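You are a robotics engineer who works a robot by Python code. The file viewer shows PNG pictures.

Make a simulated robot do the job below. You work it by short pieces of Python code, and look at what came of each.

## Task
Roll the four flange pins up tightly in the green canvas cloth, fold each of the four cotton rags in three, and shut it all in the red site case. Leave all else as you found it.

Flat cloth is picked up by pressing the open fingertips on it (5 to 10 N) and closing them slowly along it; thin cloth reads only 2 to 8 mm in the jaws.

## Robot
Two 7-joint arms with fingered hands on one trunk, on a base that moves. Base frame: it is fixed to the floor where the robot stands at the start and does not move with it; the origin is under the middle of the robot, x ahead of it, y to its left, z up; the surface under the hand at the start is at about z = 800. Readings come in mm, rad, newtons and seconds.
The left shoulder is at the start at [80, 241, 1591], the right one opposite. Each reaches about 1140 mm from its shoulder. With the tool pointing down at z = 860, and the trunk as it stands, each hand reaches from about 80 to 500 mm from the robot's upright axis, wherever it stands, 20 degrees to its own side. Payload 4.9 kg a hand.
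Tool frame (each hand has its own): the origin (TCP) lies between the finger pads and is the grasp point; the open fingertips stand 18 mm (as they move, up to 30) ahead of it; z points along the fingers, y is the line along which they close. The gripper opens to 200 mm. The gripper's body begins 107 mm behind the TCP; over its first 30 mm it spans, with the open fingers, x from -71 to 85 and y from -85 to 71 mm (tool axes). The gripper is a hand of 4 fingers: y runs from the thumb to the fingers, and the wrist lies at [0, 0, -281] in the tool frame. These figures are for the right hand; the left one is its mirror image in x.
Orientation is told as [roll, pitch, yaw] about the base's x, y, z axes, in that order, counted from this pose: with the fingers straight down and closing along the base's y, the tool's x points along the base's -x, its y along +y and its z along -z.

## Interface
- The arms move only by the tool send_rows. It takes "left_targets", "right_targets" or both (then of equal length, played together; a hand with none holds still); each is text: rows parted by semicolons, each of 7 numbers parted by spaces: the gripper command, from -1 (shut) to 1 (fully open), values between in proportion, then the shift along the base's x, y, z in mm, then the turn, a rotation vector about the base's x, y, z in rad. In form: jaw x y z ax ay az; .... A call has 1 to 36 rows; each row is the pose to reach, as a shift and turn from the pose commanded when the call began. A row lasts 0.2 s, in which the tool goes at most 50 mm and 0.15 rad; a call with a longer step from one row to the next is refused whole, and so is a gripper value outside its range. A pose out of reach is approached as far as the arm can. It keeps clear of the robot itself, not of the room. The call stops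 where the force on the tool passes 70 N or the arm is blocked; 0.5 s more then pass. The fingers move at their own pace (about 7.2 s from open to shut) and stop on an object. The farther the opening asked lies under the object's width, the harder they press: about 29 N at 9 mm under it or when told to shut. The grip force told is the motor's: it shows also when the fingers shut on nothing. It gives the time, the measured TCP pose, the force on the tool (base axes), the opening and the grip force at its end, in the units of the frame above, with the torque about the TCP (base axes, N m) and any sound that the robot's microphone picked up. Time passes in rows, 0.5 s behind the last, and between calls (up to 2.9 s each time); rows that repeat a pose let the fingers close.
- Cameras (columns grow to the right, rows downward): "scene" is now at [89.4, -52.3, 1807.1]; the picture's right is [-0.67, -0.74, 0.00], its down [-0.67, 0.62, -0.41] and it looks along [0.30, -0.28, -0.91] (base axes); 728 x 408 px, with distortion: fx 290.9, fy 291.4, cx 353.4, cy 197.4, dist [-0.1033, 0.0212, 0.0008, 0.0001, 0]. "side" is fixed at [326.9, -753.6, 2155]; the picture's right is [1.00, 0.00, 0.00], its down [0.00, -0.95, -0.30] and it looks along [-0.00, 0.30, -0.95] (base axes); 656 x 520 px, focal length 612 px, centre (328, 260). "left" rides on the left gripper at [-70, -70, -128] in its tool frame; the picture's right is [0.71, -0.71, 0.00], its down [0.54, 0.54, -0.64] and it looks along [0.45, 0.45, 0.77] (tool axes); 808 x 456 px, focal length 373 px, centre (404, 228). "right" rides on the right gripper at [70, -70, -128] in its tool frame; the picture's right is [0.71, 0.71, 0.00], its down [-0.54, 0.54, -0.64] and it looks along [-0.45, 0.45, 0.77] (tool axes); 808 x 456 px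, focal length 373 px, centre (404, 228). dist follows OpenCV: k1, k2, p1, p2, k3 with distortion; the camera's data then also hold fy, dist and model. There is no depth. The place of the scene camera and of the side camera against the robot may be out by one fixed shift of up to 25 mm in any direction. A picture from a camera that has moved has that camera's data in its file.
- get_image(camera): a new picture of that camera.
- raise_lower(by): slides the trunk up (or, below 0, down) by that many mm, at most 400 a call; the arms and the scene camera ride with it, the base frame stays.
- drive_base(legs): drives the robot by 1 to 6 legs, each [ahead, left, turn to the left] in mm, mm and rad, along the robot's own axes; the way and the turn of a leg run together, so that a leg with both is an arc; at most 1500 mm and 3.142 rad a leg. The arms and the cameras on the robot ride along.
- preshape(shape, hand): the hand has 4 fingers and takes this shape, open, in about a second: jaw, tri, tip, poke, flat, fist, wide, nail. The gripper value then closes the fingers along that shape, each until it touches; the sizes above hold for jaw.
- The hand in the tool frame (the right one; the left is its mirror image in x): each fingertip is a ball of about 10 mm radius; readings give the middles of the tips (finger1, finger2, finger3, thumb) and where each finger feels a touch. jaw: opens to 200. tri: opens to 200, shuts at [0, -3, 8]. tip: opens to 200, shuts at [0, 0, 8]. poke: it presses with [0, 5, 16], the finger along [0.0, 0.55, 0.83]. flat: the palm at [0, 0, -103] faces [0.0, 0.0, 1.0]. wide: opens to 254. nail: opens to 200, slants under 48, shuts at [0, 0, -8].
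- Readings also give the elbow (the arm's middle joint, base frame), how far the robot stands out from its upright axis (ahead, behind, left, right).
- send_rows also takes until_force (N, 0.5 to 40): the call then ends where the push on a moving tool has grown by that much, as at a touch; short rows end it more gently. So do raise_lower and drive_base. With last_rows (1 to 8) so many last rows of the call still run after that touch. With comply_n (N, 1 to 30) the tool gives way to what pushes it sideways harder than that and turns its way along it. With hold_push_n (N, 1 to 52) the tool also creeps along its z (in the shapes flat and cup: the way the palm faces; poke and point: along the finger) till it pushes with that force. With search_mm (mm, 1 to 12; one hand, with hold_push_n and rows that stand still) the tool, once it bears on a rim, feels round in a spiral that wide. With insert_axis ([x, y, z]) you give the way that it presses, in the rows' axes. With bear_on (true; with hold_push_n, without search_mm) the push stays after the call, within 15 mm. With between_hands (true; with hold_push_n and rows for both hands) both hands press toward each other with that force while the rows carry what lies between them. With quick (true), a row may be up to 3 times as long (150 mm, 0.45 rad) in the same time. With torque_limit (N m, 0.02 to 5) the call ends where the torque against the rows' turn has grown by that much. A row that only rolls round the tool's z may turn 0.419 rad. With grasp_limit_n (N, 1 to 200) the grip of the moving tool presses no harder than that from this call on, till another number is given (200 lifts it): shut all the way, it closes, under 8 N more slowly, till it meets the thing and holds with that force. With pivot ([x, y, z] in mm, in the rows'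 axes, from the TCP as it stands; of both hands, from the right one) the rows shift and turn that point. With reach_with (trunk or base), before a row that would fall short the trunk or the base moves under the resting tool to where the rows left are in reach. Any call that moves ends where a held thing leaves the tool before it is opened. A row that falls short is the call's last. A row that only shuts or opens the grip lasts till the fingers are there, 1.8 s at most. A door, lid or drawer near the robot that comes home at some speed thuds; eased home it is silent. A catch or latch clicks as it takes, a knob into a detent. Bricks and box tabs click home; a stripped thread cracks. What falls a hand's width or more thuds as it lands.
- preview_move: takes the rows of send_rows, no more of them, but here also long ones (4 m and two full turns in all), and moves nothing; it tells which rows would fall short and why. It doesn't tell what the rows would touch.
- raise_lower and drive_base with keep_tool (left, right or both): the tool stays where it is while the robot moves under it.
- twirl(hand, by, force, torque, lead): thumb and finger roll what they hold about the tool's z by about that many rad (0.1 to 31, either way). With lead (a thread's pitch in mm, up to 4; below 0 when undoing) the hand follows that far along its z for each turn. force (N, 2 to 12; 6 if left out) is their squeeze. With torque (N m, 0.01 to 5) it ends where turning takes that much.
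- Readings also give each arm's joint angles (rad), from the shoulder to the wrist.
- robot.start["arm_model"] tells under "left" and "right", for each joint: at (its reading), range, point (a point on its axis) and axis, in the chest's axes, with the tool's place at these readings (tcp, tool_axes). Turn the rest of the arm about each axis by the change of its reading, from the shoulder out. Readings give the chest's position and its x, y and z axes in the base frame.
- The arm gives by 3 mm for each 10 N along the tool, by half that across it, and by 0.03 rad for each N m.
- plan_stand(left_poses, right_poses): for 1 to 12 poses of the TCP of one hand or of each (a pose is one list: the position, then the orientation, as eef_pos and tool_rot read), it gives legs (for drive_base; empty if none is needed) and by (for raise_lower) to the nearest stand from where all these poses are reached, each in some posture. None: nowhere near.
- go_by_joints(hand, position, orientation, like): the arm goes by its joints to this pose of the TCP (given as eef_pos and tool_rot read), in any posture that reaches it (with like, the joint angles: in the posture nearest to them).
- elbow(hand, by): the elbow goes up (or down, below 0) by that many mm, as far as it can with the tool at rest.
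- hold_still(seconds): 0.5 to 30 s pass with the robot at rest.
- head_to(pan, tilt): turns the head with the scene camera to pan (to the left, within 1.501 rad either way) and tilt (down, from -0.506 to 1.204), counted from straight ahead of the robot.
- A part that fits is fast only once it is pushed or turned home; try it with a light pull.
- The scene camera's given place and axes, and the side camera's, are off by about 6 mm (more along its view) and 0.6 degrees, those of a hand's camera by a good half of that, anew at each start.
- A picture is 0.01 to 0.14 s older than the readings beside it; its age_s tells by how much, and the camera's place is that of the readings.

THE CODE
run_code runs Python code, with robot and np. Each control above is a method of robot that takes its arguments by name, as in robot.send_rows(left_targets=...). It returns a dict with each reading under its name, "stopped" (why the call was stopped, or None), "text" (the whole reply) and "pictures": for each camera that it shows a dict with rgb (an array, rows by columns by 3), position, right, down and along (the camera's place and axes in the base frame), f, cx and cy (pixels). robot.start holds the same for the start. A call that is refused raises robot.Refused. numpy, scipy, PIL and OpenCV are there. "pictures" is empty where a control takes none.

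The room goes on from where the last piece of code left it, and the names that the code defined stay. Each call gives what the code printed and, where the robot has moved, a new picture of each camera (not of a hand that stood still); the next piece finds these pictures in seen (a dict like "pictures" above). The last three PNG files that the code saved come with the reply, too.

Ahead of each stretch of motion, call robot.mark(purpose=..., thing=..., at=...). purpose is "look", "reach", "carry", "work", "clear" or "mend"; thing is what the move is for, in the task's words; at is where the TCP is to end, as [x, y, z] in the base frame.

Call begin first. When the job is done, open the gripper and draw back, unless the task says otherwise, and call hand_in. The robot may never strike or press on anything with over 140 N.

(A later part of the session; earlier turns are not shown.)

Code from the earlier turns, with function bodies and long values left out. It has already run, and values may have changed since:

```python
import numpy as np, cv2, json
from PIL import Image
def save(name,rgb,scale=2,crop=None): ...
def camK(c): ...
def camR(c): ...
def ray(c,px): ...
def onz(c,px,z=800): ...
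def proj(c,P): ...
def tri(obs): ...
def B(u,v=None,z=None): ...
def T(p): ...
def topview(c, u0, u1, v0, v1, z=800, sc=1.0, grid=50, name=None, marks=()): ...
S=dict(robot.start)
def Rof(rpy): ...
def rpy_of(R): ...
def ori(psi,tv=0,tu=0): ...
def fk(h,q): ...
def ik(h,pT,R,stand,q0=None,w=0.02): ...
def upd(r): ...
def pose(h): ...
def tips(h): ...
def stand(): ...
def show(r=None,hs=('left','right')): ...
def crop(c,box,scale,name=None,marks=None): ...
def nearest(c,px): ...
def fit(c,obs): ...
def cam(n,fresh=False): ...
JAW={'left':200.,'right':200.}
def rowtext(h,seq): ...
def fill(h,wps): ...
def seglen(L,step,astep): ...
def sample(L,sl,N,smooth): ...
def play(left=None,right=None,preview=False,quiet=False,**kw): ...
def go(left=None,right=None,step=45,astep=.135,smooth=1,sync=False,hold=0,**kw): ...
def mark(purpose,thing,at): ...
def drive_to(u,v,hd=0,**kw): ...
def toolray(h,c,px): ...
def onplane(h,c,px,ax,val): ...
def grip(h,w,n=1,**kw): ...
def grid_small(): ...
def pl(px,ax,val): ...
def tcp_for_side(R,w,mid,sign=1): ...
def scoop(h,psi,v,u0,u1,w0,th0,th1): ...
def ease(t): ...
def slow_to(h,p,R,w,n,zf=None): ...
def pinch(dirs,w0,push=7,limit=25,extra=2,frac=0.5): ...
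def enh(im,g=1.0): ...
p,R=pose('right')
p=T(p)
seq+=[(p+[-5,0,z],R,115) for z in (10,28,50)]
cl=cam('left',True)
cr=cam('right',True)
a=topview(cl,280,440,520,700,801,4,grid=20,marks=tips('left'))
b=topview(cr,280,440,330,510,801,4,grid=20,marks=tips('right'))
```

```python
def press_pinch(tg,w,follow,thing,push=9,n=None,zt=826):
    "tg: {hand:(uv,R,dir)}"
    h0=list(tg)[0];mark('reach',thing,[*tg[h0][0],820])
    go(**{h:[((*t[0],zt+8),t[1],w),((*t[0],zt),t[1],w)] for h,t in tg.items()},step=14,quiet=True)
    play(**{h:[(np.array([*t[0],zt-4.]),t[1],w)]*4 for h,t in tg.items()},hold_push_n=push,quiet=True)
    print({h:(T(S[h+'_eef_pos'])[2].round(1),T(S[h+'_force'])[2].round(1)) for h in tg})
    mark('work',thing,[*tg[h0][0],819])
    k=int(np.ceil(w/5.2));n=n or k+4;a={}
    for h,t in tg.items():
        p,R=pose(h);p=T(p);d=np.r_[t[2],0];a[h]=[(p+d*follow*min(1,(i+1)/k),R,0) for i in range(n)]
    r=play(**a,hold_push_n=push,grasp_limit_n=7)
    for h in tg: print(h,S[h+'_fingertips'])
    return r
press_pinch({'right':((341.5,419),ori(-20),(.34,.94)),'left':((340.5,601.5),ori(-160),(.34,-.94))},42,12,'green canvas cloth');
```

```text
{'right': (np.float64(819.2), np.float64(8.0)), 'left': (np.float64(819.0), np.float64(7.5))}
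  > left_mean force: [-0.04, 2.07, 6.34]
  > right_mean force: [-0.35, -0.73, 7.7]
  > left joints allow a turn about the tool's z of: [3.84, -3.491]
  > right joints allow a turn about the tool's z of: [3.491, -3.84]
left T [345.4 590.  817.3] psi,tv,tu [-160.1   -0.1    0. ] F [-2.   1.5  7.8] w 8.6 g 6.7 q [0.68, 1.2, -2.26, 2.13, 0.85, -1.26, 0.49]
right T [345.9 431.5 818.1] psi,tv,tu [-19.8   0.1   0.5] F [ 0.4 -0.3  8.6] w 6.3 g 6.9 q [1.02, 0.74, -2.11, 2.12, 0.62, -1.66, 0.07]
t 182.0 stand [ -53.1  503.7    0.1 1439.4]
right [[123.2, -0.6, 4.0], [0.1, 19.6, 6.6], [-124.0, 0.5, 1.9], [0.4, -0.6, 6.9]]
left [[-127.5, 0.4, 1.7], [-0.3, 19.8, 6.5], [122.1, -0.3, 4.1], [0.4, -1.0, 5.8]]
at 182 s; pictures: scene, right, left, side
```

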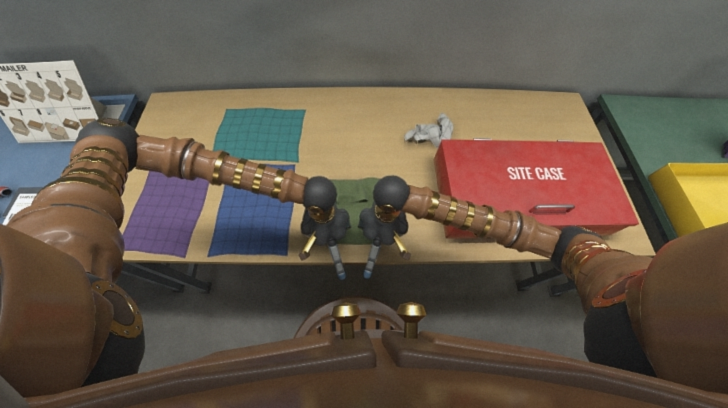

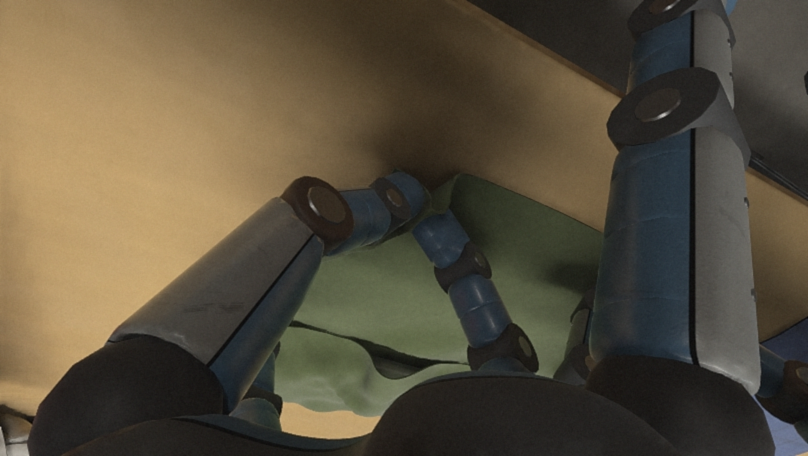

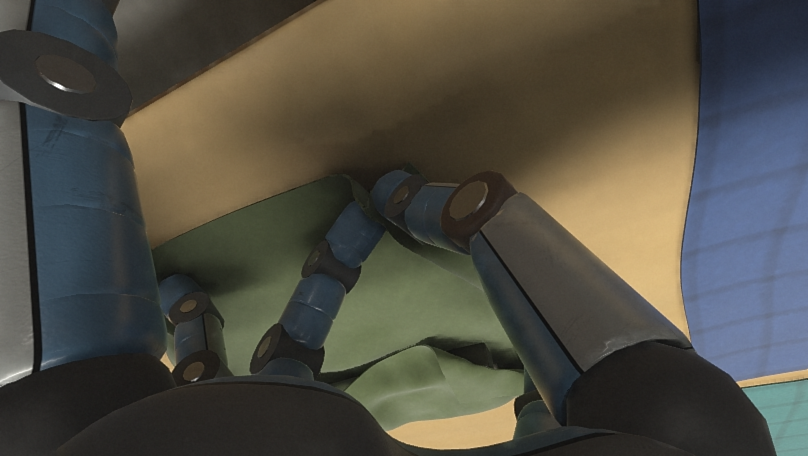

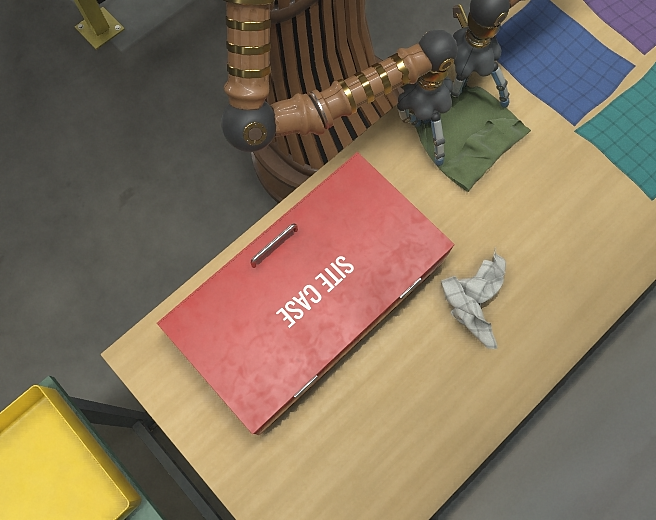

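```python
def invol(phi,C=(488,810),r=11,L0=141):
    f=np.radians(phi);L=L0-r*(np.pi-f)
    return C[0]-r*np.sin(f)+L*np.cos(f),C[1]+r*np.cos(f)+L*np.sin(f)+8
Lw=[];Rw=[]
for phi in (168,155,140,125,110,95,80,68):
    u,z=invol(phi);f=np.clip((170-phi)/100,0,1);s_=7*np.clip((175-phi)/40,0,1)
    Lw.append(((u-3*(1-f),590+s_,z),ori(-160-20*f),0));Rw.append(((u-3*(1-f),431.5-s_,z),ori(-20+20*f),0))
mark('work','green canvas cloth',Rw[-1][0])
go(left=Lw,right=Rw,step=22,sync=True)
crop(cam('side',True),(400,80,550,220),7,'b.png');
```

```text
> left joints allow a turn about the tool's z of: [2.793, -3.665]
  > right joints allow a turn about the tool's z of: [3.665, -2.793]
left T [522.3 596.5 929.8] psi,tv,tu [-179.8    0.    -0. ] F [-1.7 -1.2  0.2] w 8.4 g 6.3 q [0.61, 1.45, -2.0, 1.93, 1.28, -1.22, -0.17]
right T [522.7 425.1 929.8] psi,tv,tu [-0.   0.2 -0.1] F [-0.7  2.  -0.2] w 5.9 g 6.4 q [0.71, 0.99, -1.67, 1.92, 0.99, -1.68, -0.37]
t 186.2 stand [ -53.1  503.7    0.1 1439.6]
at 187 s; pictures: scene, right, left, side, b.png
```

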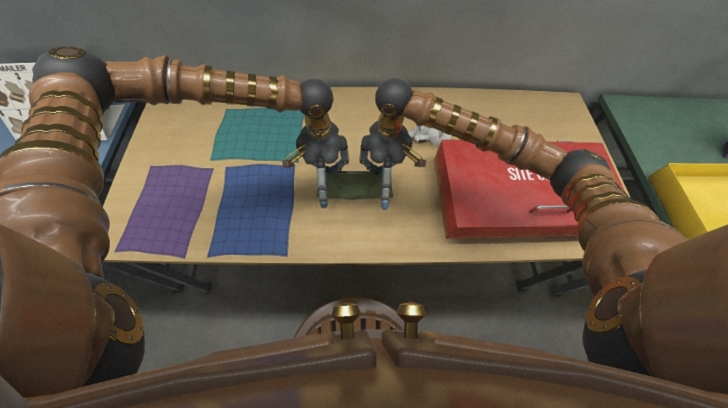

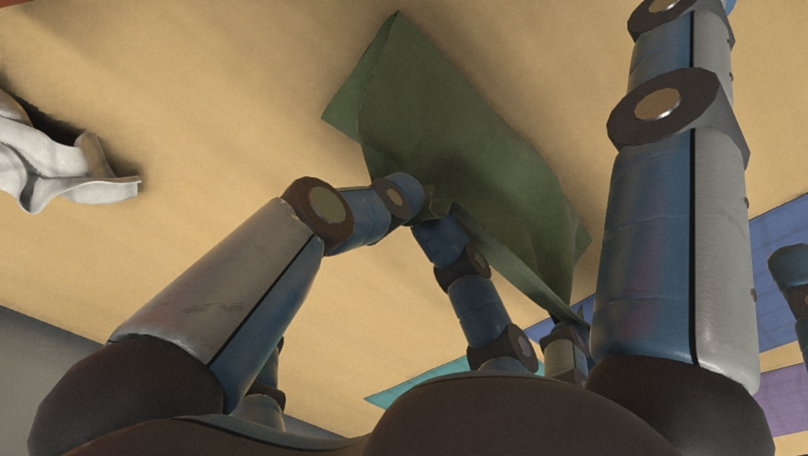

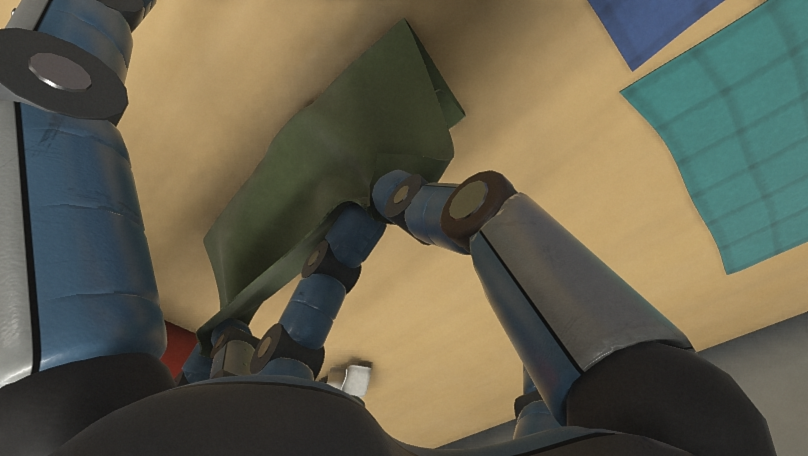

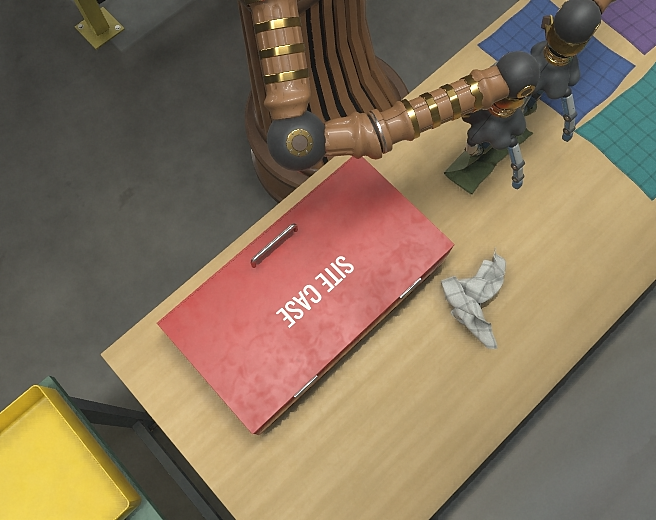

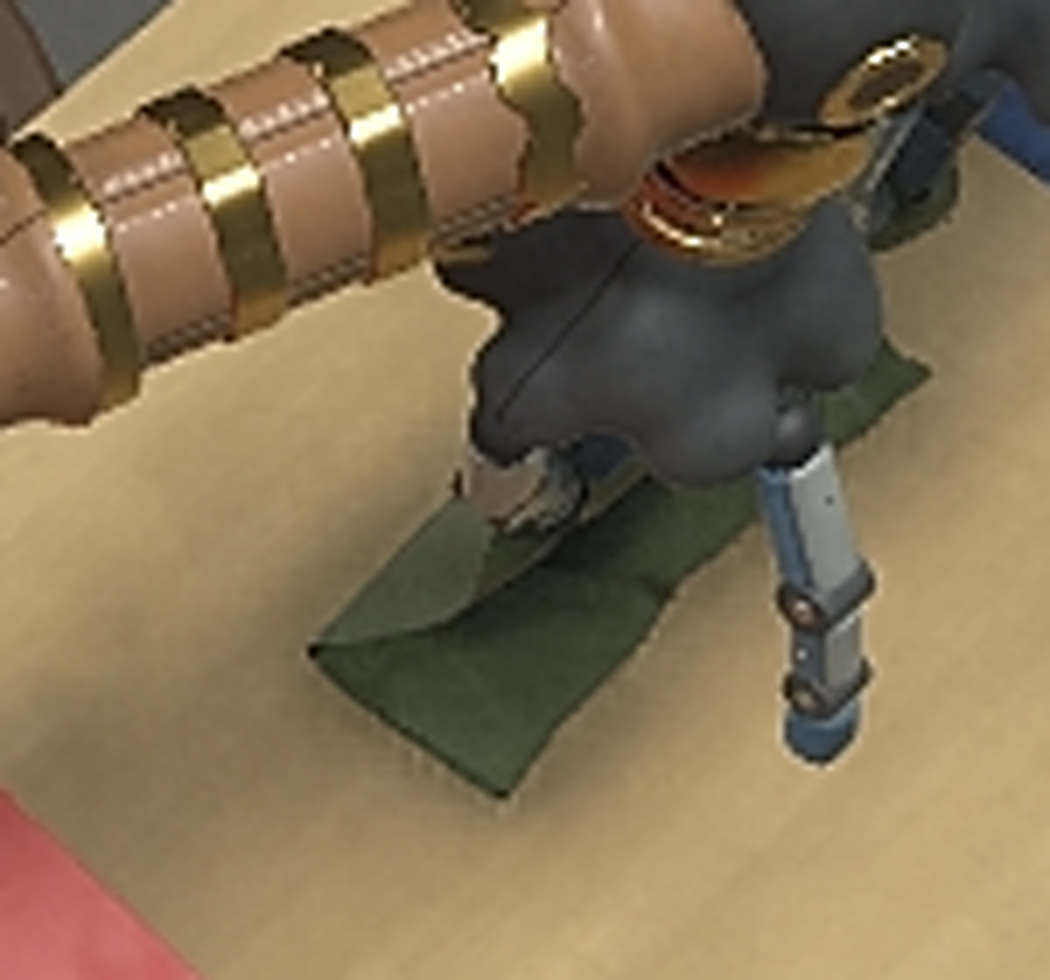

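```python
Lw=[];Rw=[]
for phi in (55,42,30,18,10):
    u,z=invol(phi,L0=143);f=(68-phi)/58
    Lw.append(((u,597,z),ori(-180-12*f),0));Rw.append(((u,424.5,z),ori(12*f),0))
mark('work','green canvas cloth',Rw[-1][0])
go(left=Lw,right=Rw,step=16,sync=True)
cl=cam('left',True);cr=cam('right',True)
a=topview(cl,440,660,480,690,812,3.6,grid=20,marks=tips('left'));b=topview(cr,440,660,330,540,812,3.6,grid=20,marks=tips('right'))
Image.fromarray(np.hstack([enh(a),enh(b)])).save('a.png')
Image.fromarray(enh(topview(cam('scene',True),400,700,340,680,812,3,grid=20))).save('b.png')
```

```text
> left joints allow a turn about the tool's z of: [2.443, -4.189]
  > right joints allow a turn about the tool's z of: [4.363, -2.443]
left T [594.4 597.4 847.4] psi,tv,tu [168.2   0.1   0. ] F [-2.1 -3.1  0.3] w 8.2 g 7.0 q [0.51, 1.35, -2.05, 1.61, 1.31, -1.11, -0.56]
right T [593.9 423.5 847. ] psi,tv,tu [12.  -0.  -0.1] F [ 0.4  4.4 -0.3] w 6.1 g 7.9 q [0.61, 0.99, -1.69, 1.6, 0.98, -1.48, -0.72]
t 189.0 stand [ -53.1  503.7    0.1 1439.6]
at 190 s; pictures: scene, right, left, side, a.png, b.png
```

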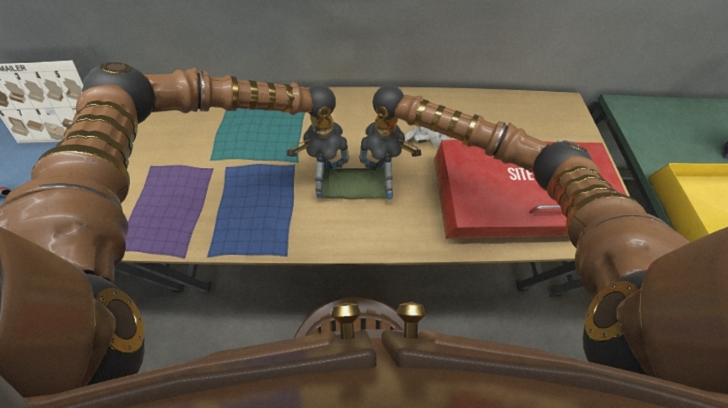

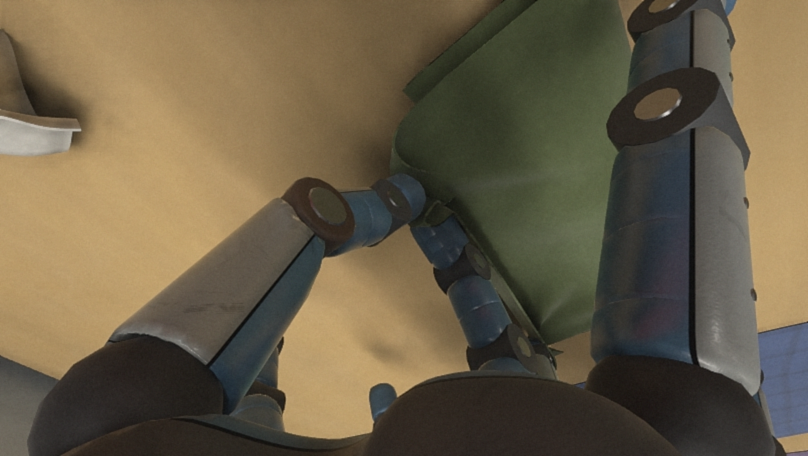

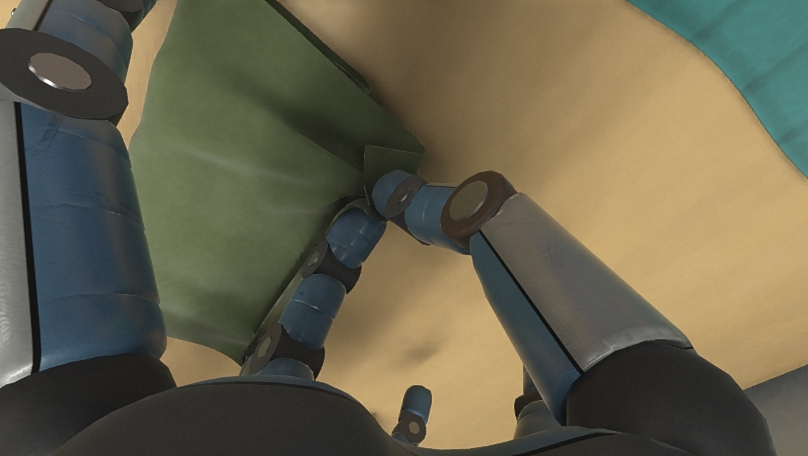

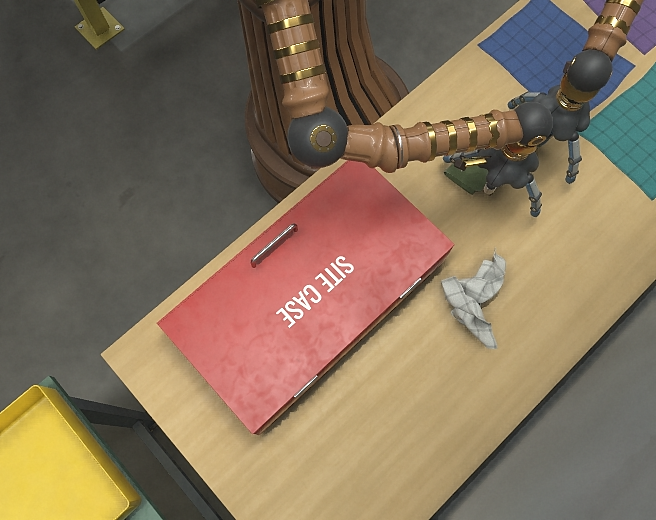

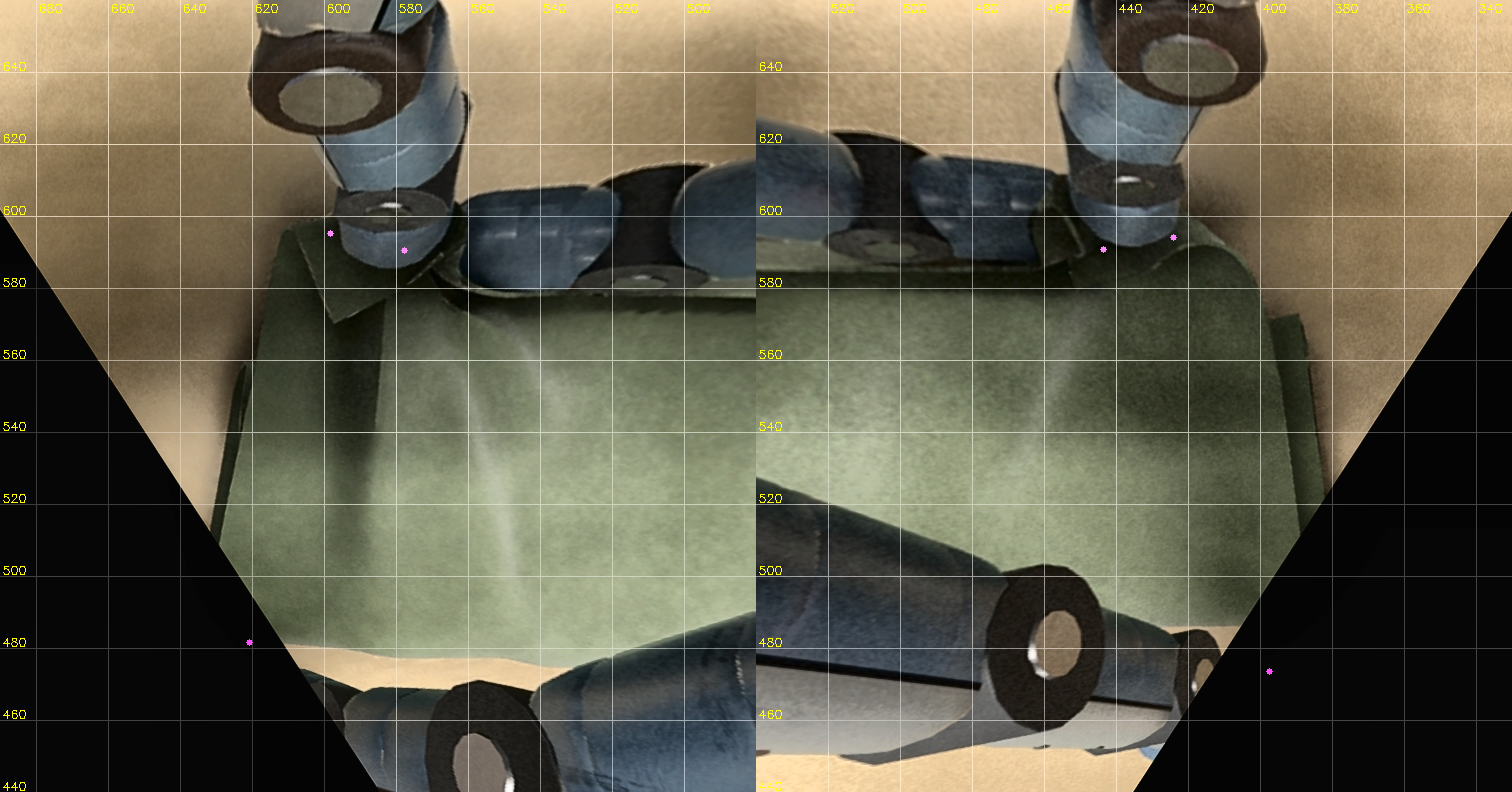

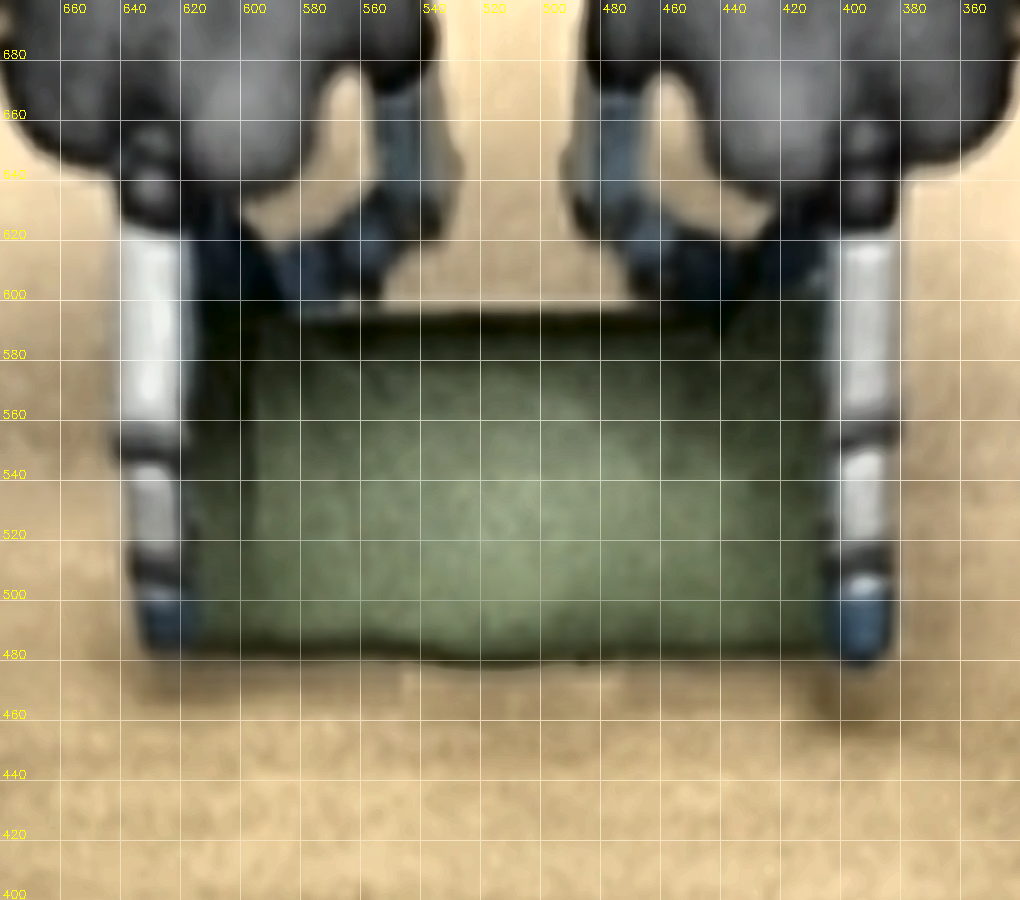

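```python
mark('work','green canvas cloth',(600,424,832))
go(left=[((600,597,833),None,0)],right=[((600,424.5,833),None,0)],step=8,quiet=True)
mark('clear','green canvas cloth',(635,385,880))
pl_,Rl=pose('left');pl_=T(pl_);pr,Rr_=pose('right');pr=T(pr)
path=[(0,0,0),(0,2,0),(2,5,-1),(7,9,-3),(14,14,-4),(22,19,-4),(30,24,-2),(36,30,10),(38,38,30),(38,42,48)]
play(left=[(pl_+[a,b,c],Rl,36) for a,b,c in path],right=[(pr+[a,-b,c],Rr_,36) for a,b,c in path])
cl=cam('left',True);cr=cam('right',True)
Image.fromarray(enh(topview(cam('scene',True),400,700,340,680,812,3,grid=20))).save('b.png')
```

```text
> left joints allow a turn about the tool's z of: [2.269, -4.363]
  > right joints allow a turn about the tool's z of: [4.363, -2.269]
left T [638.1 639.6 881.3] psi,tv,tu [167.7   0.   -0. ] F [-1.1 -0.6  0. ] w 35.9 g 0.0 q [0.56, 1.4, -2.01, 1.56, 1.39, -1.13, -0.71]
right T [638.5 382.1 881.2] psi,tv,tu [12.  -0.2 -0.1] F [ 0.5  0.7 -1.5] w 37.8 g 0.0 q [0.63, 1.05, -1.64, 1.55, 1.04, -1.5, -0.82]
t 194.0 stand [ -53.1  503.7    0.1 1439.1]
at 194 s; pictures: scene, right, left, side, b.png
```

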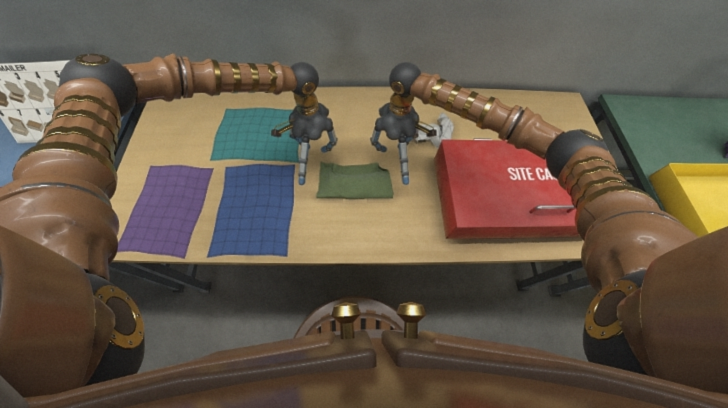

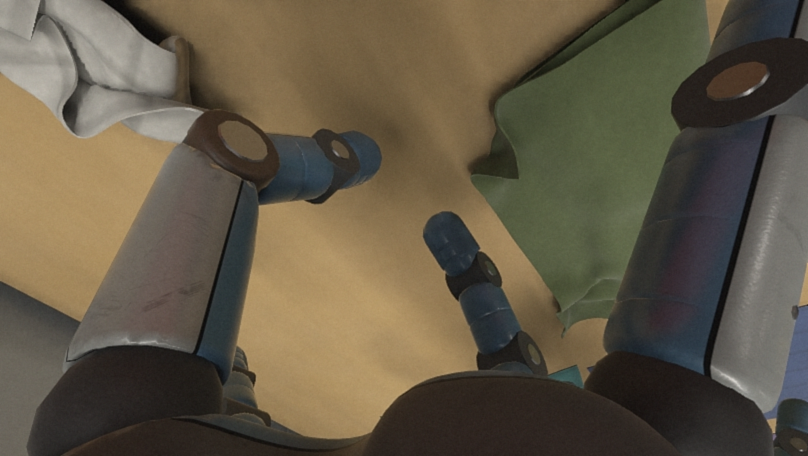

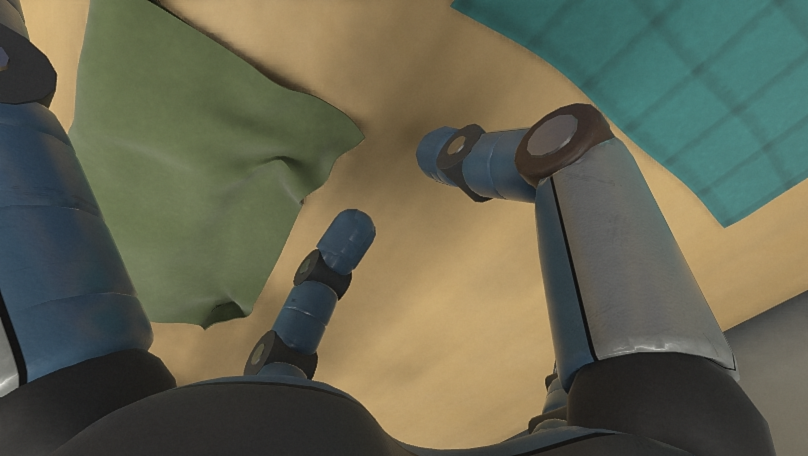

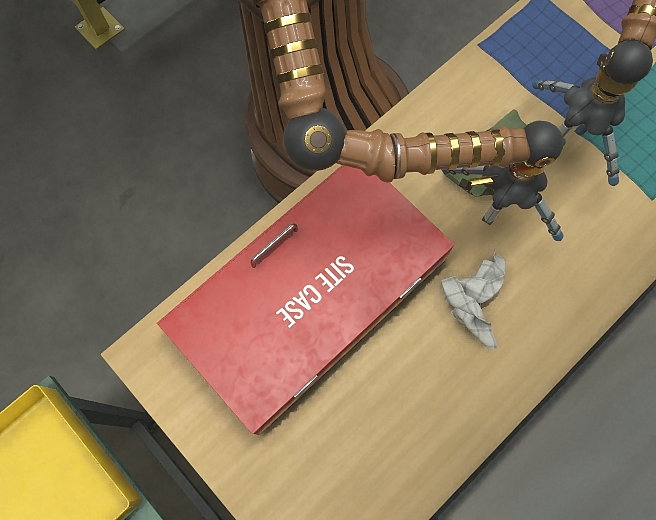

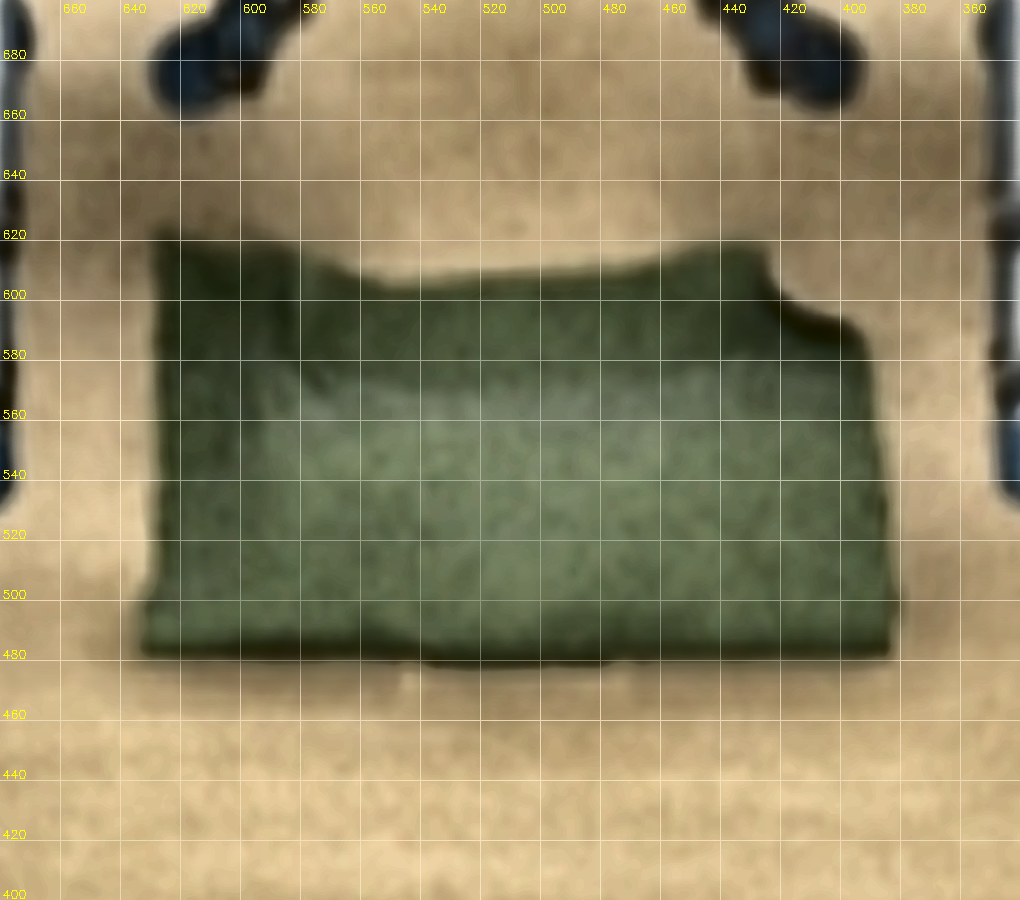

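```python
cs=cam('scene',True);cd=cam('side',True)
crop(cs,(430,125,650,250),6,'a.png');crop(cd,(230,140,470,330),6,'b.png')
print('handle L',*[(T(p),e) for p,e in [tri([(cd,(294.5,225.5)),(cs,(532.5,208))])]])
print('handle R',*[(T(p),e) for p,e in [tri([(cd,(252.5,262)),(cs,(573.5,207))])]])
print('lid FL',*[(T(p),e) for p,e in [tri([(cd,(357.5,152.5)),(cs,(456.5,229))])]])
print('lid FR',*[(T(p),e) for p,e in [tri([(cd,(157,324)),(cs,(638,224))])]])
print('lid BL',*[(T(p),e) for p,e in [tri([(cd,(454,245)),(cs,(441.5,140))])]])
print('lid BR',*[(T(p),e) for p,e in [tri([(cd,(255,433.5)),(cs,(604,143))])]])
```

```text
handle L (array([384.2,  -1.7, 936.6]), [3.6, 3.6])
handle R (array([ 385.2, -123.4,  944.5]), [1.3, 1.3])
lid FL (array([337.5, 224.8, 907.9]), [2.1, 2.1])
lid FR (array([ 342.4, -351.9,  912. ]), [2.8, 2.8])
lid BL (array([642.5, 223.7, 909.3]), [0.2, 0.2])
lid BR (array([ 642.3, -350.5,  918.4]), [2.9, 2.9])
at 194 s; pictures: a.png, b.png
```

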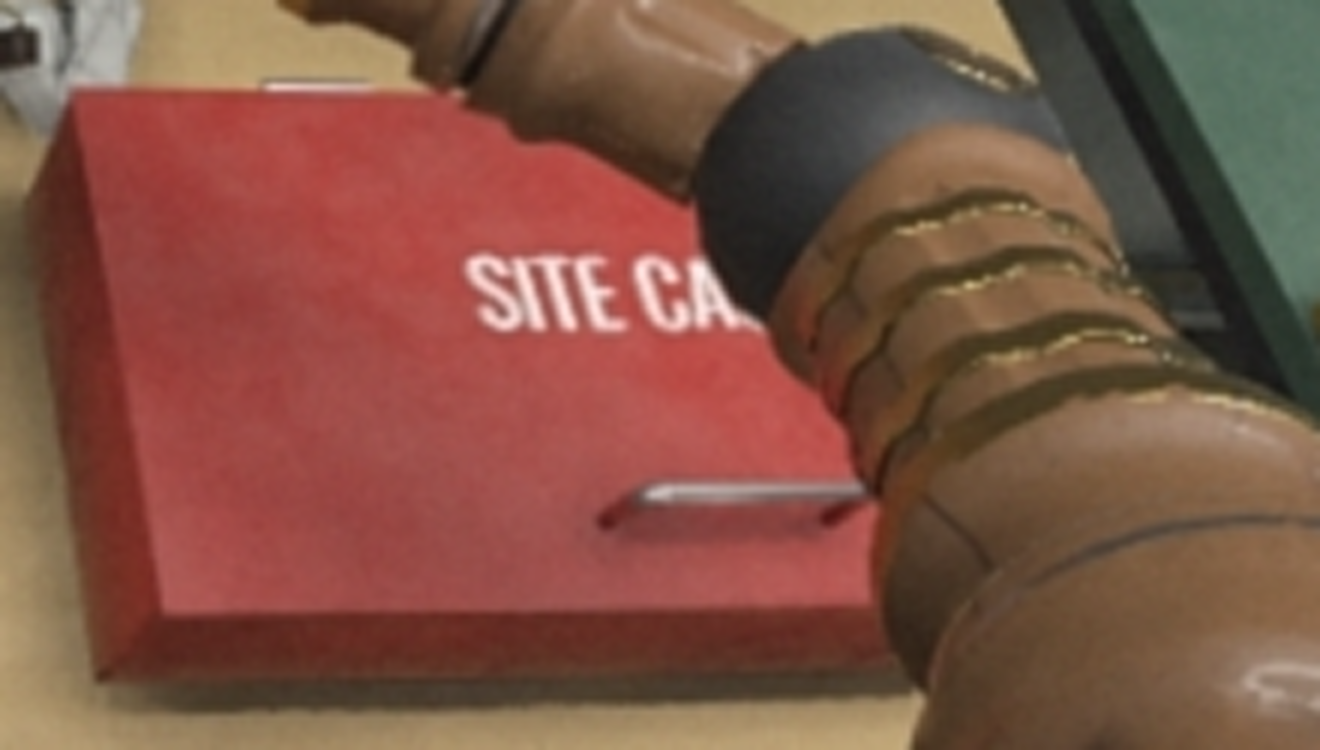

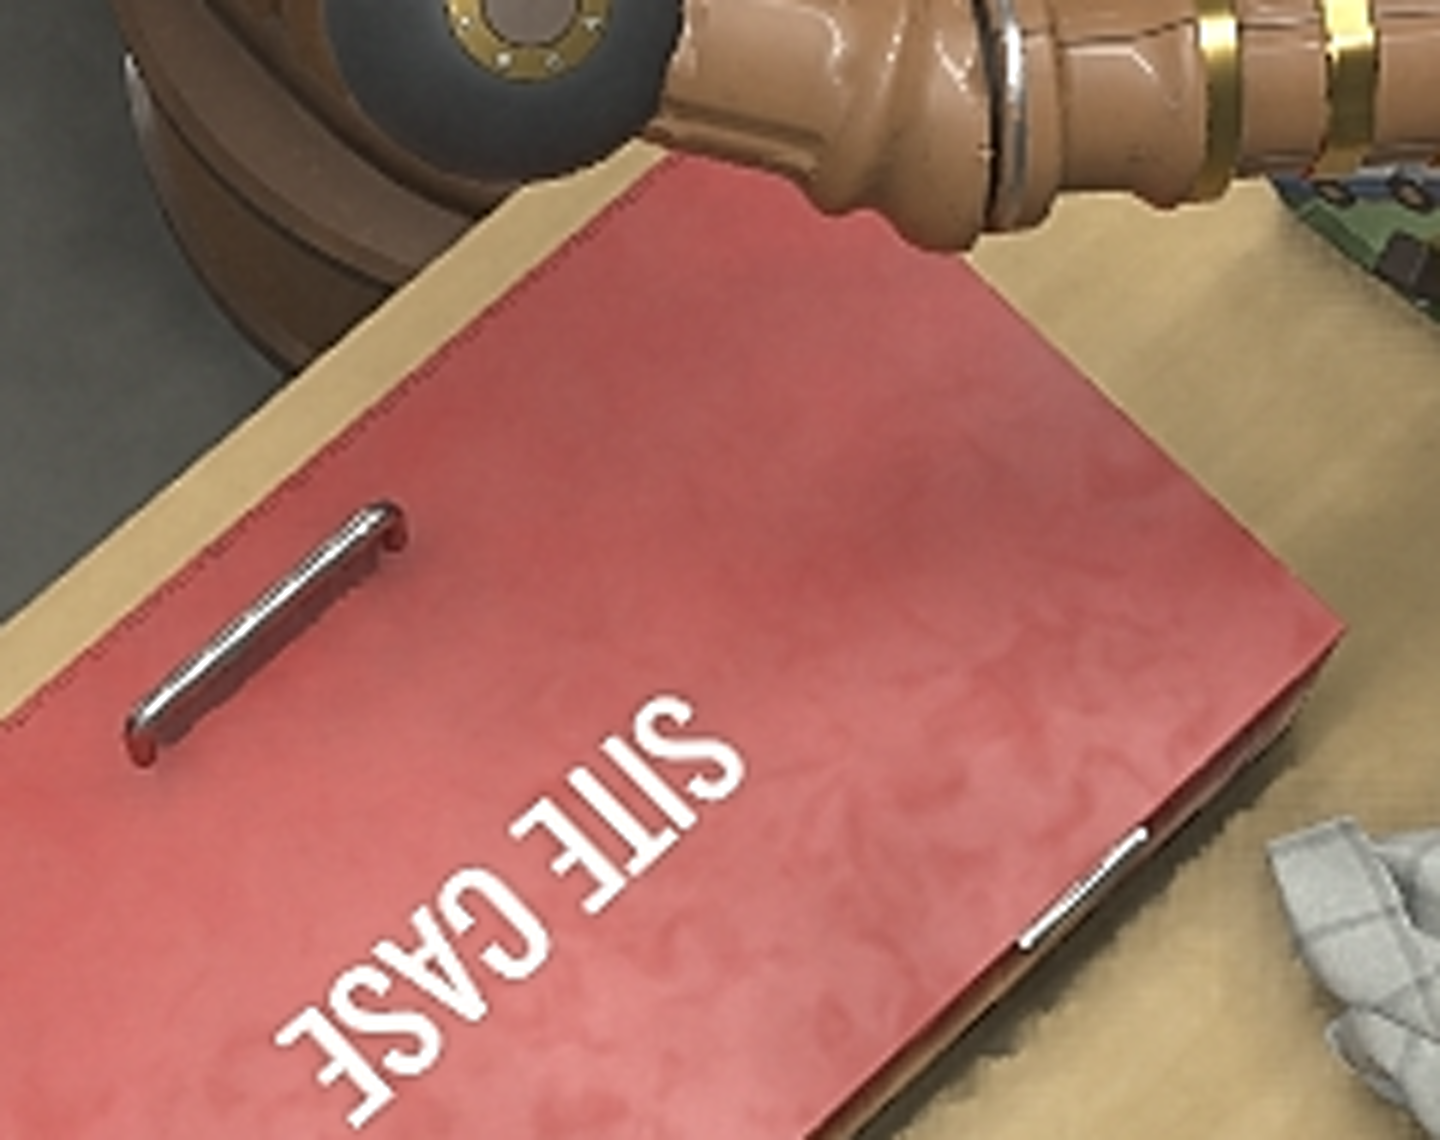

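```python
HG=np.array([645.,911.])
def lidpt(a,b,th):
    "point at a (from hinge toward the front, along the lid) and b (above hinge plane) for lid angle th -> (u,z)"
    t=np.radians(th);return HG+a*np.array([-np.cos(t),np.sin(t)])+b*np.array([np.sin(t),np.cos(t)])
st=(-53,230,0,1440)
q=np.array(S['right_joint angles'])
for th,tv in ((0,0),(20,5),(40,12),(52,17)):
    u,z=lidpt(260,34,th);q,e,el=ik('right',(u,-64,z),ori(45,tv),st,q);print('R',th,round(u),round(z),round(e,1),np.round(q,2).tolist(),el)
for psi in (-135,-45):
    q=np.array(S['left_joint angles'])
    for th,tv,a in ((50,-40,370),(50,-40,275),(70,-25,275),(90,-10,275),(105,0,275),(115,8,275)):
        u,z=lidpt(a,0,th);q,e,el=ik('left',(u,140,z),ori(psi,tv),st,q);print('L',psi,th,round(u),round(z),round(e,1),np.round(q,2).tolist(),el)
for p,o in (((520,505,818),(-135,)),((495,60,1000),(-45,)),((495,125,830),(-45,))):
    q,e,el=ik('left',p,ori(*o),st);print('L',p,round(e,1),np.round(q,2).tolist(),el)
q,e,el=ik('right',(590,505,820),ori(45),st);print('R',round(e,1),np.round(q,2).tolist(),el)
```

```text
R 0 385 945 0.0 [1.29, 1.33, -2.05, 2.31, 1.07, -1.39, -1.23] [ 177.6 -411.2 1318.4]
R 20 412 1032 0.0 [1.22, 1.43, -1.84, 2.27, 1.37, -1.5, -1.27] [ 212.5 -408.4 1368.9]
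R 40 468 1104 0.0 [1.09, 1.5, -1.68, 2.07, 1.64, -1.63, -1.37] [ 264.4 -384.7 1408.4]
R 52 512 1137 0.0 [0.99, 1.54, -1.63, 1.88, 1.76, -1.71, -1.45] [ 302.2 -358.6 1424.9]
L -135 50 407 1194 0.0 [0.08, 1.67, -1.71, 2.39, 1.02, -1.87, 1.49] [ 469.2  468.8 1481.4]
L -135 50 468 1122 0.0 [0.14, 1.59, -1.86, 2.27, 0.82, -1.74, 1.38] [ 470.4  498.9 1436.3]
L -135 70 551 1169 0.0 [0.27, 1.59, -1.63, 2.02, 1.14, -1.59, 0.97] [ 464.1  552.8 1449.3]
L -135 90 645 1186 0.0 [0.23, 1.56, -1.51, 1.58, 1.39, -1.59, 0.56] [ 467.2  533.4 1437.7]
L -135 105 716 1177 0.0 [0.09, 1.54, -1.48, 1.13, 1.5, -1.65, 0.25] [ 471.   473.4 1429.6]
L -135 115 761 1160 0.0 [-0.12, 1.53, -1.46, 0.59, 1.55, -1.71, -0.07] [ 460.6  377.8 1428.9]
L -45 50 407 1194 9.5 [0.11, 1.55, -1.65, 2.39, 0.95, -1.96, 2.95] [ 471.   482.3 1429.8]
L -45 50 468 1122 0.0 [0.17, 1.51, -1.81, 2.27, 0.78, -1.8, 2.89] [ 468.5  507.4 1404.1]
L -45 70 551 1169 0.0 [0.27, 1.52, -1.58, 2.02, 1.1, -1.66, 2.51] [ 463.5  553.7 1419.5]
L -45 90 645 1186 0.0 [0.22, 1.5, -1.46, 1.58, 1.34, -1.65, 2.12] [ 466.8  531.5 1416.6]
L -45 105 716 1177 0.0 [0.09, 1.5, -1.42, 1.13, 1.44, -1.68, 1.82] [ 470.5  471.8 1416.2]
L -45 115 761 1160 0.0 [-0.13, 1.52, -1.4, 0.59, 1.49, -1.73, 1.5] [ 460.4  377.3 1423.6]
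L (520, 505, 818) 0.0 [0.97, 1.25, -2.1, 1.79, 1.11, -1.17, 0.21] [ 287.8  797.9 1278.5]
L (495, 60, 1000) 0.0 [0.09, 1.29, -1.65, 1.64, 1.29, -1.52, 2.35] [ 453.1  471.4 1314.1]
L (495, 125, 830) 0.0 [0.24, 0.91, -1.65, 1.55, 0.92, -1.5, 2.14] [ 374.5  518.3 1165.2]
R 0.0 [-0.38, 1.08, -1.44, 0.69, 1.16, -1.28, -1.26] [ 377.   175.7 1236.2]
at 194 s; pictures: none, as the robot has not moved
```

```python
mark('reach','red site case',(385,-64,1000))
go(right=[((580,360,980),ori(20),40),((392,212,1020),ori(45),40)],left=[((580,660,950),ori(-170),40),((440,650,1060),ori(-135,-20),40)],quiet=True)
upd(robot.preshape(shape='jaw',hand='right'));upd(robot.preshape(shape='jaw',hand='left'))
JAW.update(left=200.,right=200.)
drive_to(-53,230,0)
play(right=slow_to('right',(385,-64,990),ori(45),55,24),left=slow_to('left',(400,300,1170),ori(-135,-38),75,24))
cr=cam('right',True)
topview(cr,320,450,-140,40,945,5,grid=10,name='a.png',marks=tips('right'));
```

```text
left T [ 440.6  376.7 1060.2] psi,tv,tu [-134.9  -19.9    0. ] F [-2.2  0.8  0.3] w 199.3 g 0.0 q [0.87, 1.5, -1.91, 2.52, 0.9, -1.48, 0.94]
right T [ 391.5  -60.6 1019.4] psi,tv,tu [44.7 -0.3  0.1] F [-0.7  0.1  0. ] w 199.7 g 0.0 q [1.34, 1.27, -1.84, 2.41, 1.17, -1.62, -1.25]
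t 201.6 stand [ -53.4  234.4   -0.1 1439.5]
  > left hand out of reach, approached as far as the arm can: row 8 (row 8: joint 4 at its end (1 is at the shoulder); short by 8.0 mm and 0.017 rad)
  > left joints allow a turn about the tool's z of: [4.538, -2.443]
  > right joints allow a turn about the tool's z of: [4.363, -1.92]
left T [ 433.3  361.  1082.1] psi,tv,tu [-134.9  -23.4   -0. ] F [-1.6  0.6  1. ] w 74.8 g 0.0 q [0.81, 1.5, -1.88, 2.57, 0.87, -1.55, 1.02]
right T [ 389.1  -59.2 1012. ] psi,tv,tu [44.8 -0.2  0. ] F [-0.6 -0.2 -1. ] w 57.1 g 2.1 q [1.34, 1.26, -1.86, 2.41, 1.15, -1.61, -1.25]
t 204.3 stand [ -53.4  234.5   -0.1 1439.5]
at 204 s; pictures: scene, right, left, side, a.png
```

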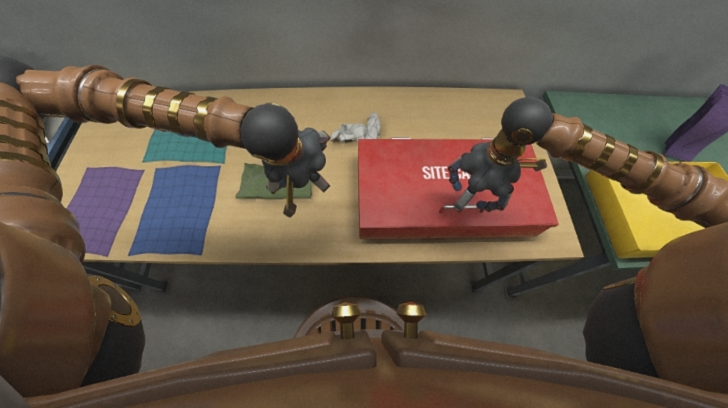

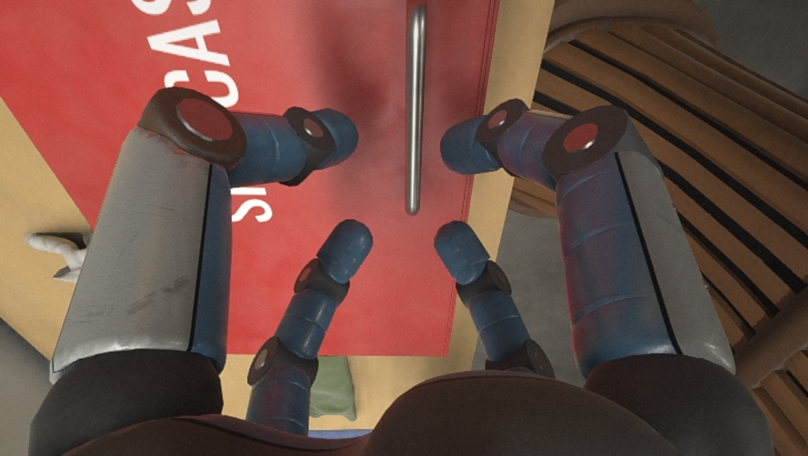

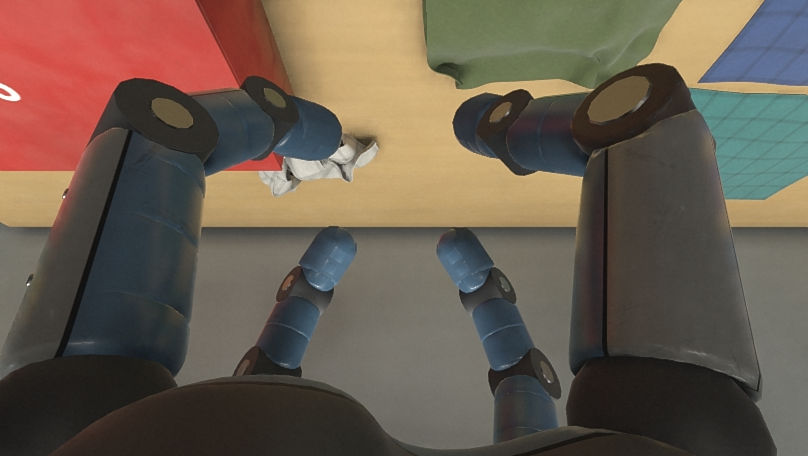

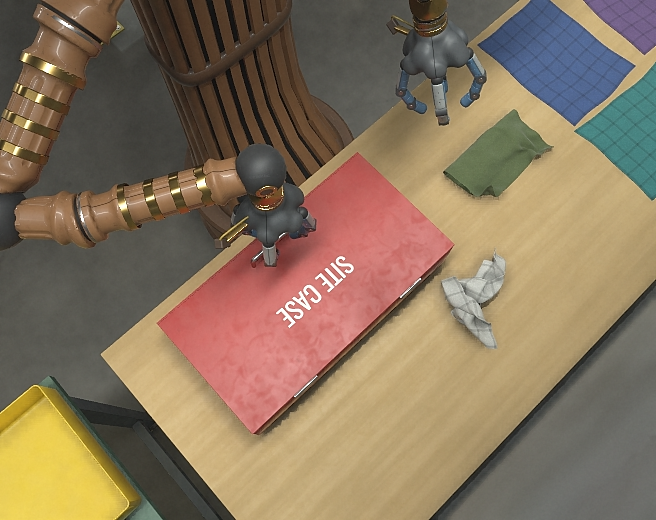

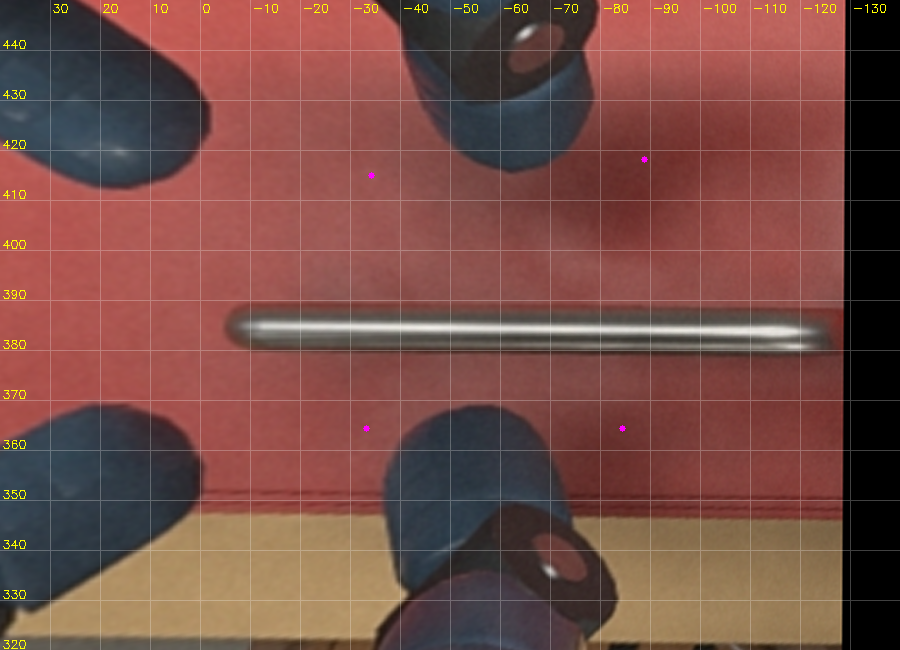

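```python
mark('reach','red site case',(384.5,-64,942))
go(right=[((384.5,-64,975),ori(45),45),((384.5,-64,942),ori(45),40)],step=20,quiet=True)
grip('right',0,2,grasp_limit_n=25)
print(S['right_fingertips'])
HA,HB=260.5,31.
def hpose(th):
    u,z=lidpt(HA,HB,th);return (np.array([u,-64,z]),ori(45,th*0.33),0)
mark('work','red site case',hpose(20)[0])
play(right=[hpose(t) for t in (0.5,2,4.5,8,12,16,19,20,20,20)])
print(S['right_fingertips'])
```

```text
> left_mean force: [-0.68, 1.62, 1.08]
  > right_mean force: [0.4, 0.28, -0.32]
  > right joints allow a turn about the tool's z of: [4.712, -2.269]
right T [385.  -64.3 942. ] psi,tv,tu [45.3  0.   0.2] F [ 0.5 -0.3 -0.4] w 0.0 g 11.2 q [1.37, 1.21, -2.01, 2.33, 1.01, -1.52, -1.31]
t 208.3 stand [ -53.4  234.5   -0.1 1439.5]
[[9.9, 1.6, 10.8], [0.3, 11.4, 9.4], [-11.0, 0.2, 9.5], [0.6, -10.6, 9.5]]
  > left_mean force: [-1.32, 2.06, 0.66]
  > right_mean force: [2.17, -2.23, -11.52]
  > right joints allow a turn about the tool's z of: [4.363, -1.745]
right T [ 411.9  -64.5 1029.7] psi,tv,tu [45.1  6.7  0.2] F [  3.2   0.  -11.8] w 0.0 g 24.9 q [1.26, 1.29, -1.77, 2.28, 1.33, -1.66, -1.3]
t 210.5 stand [ -53.4  234.5   -0.1 1439.5]
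[[8.9, -0.3, 11.1], [-0.7, 10.0, 7.7], [-7.9, 1.2, 8.8], [0.2, -9.4, 10.0]]
at 211 s; pictures: scene, right, side
```

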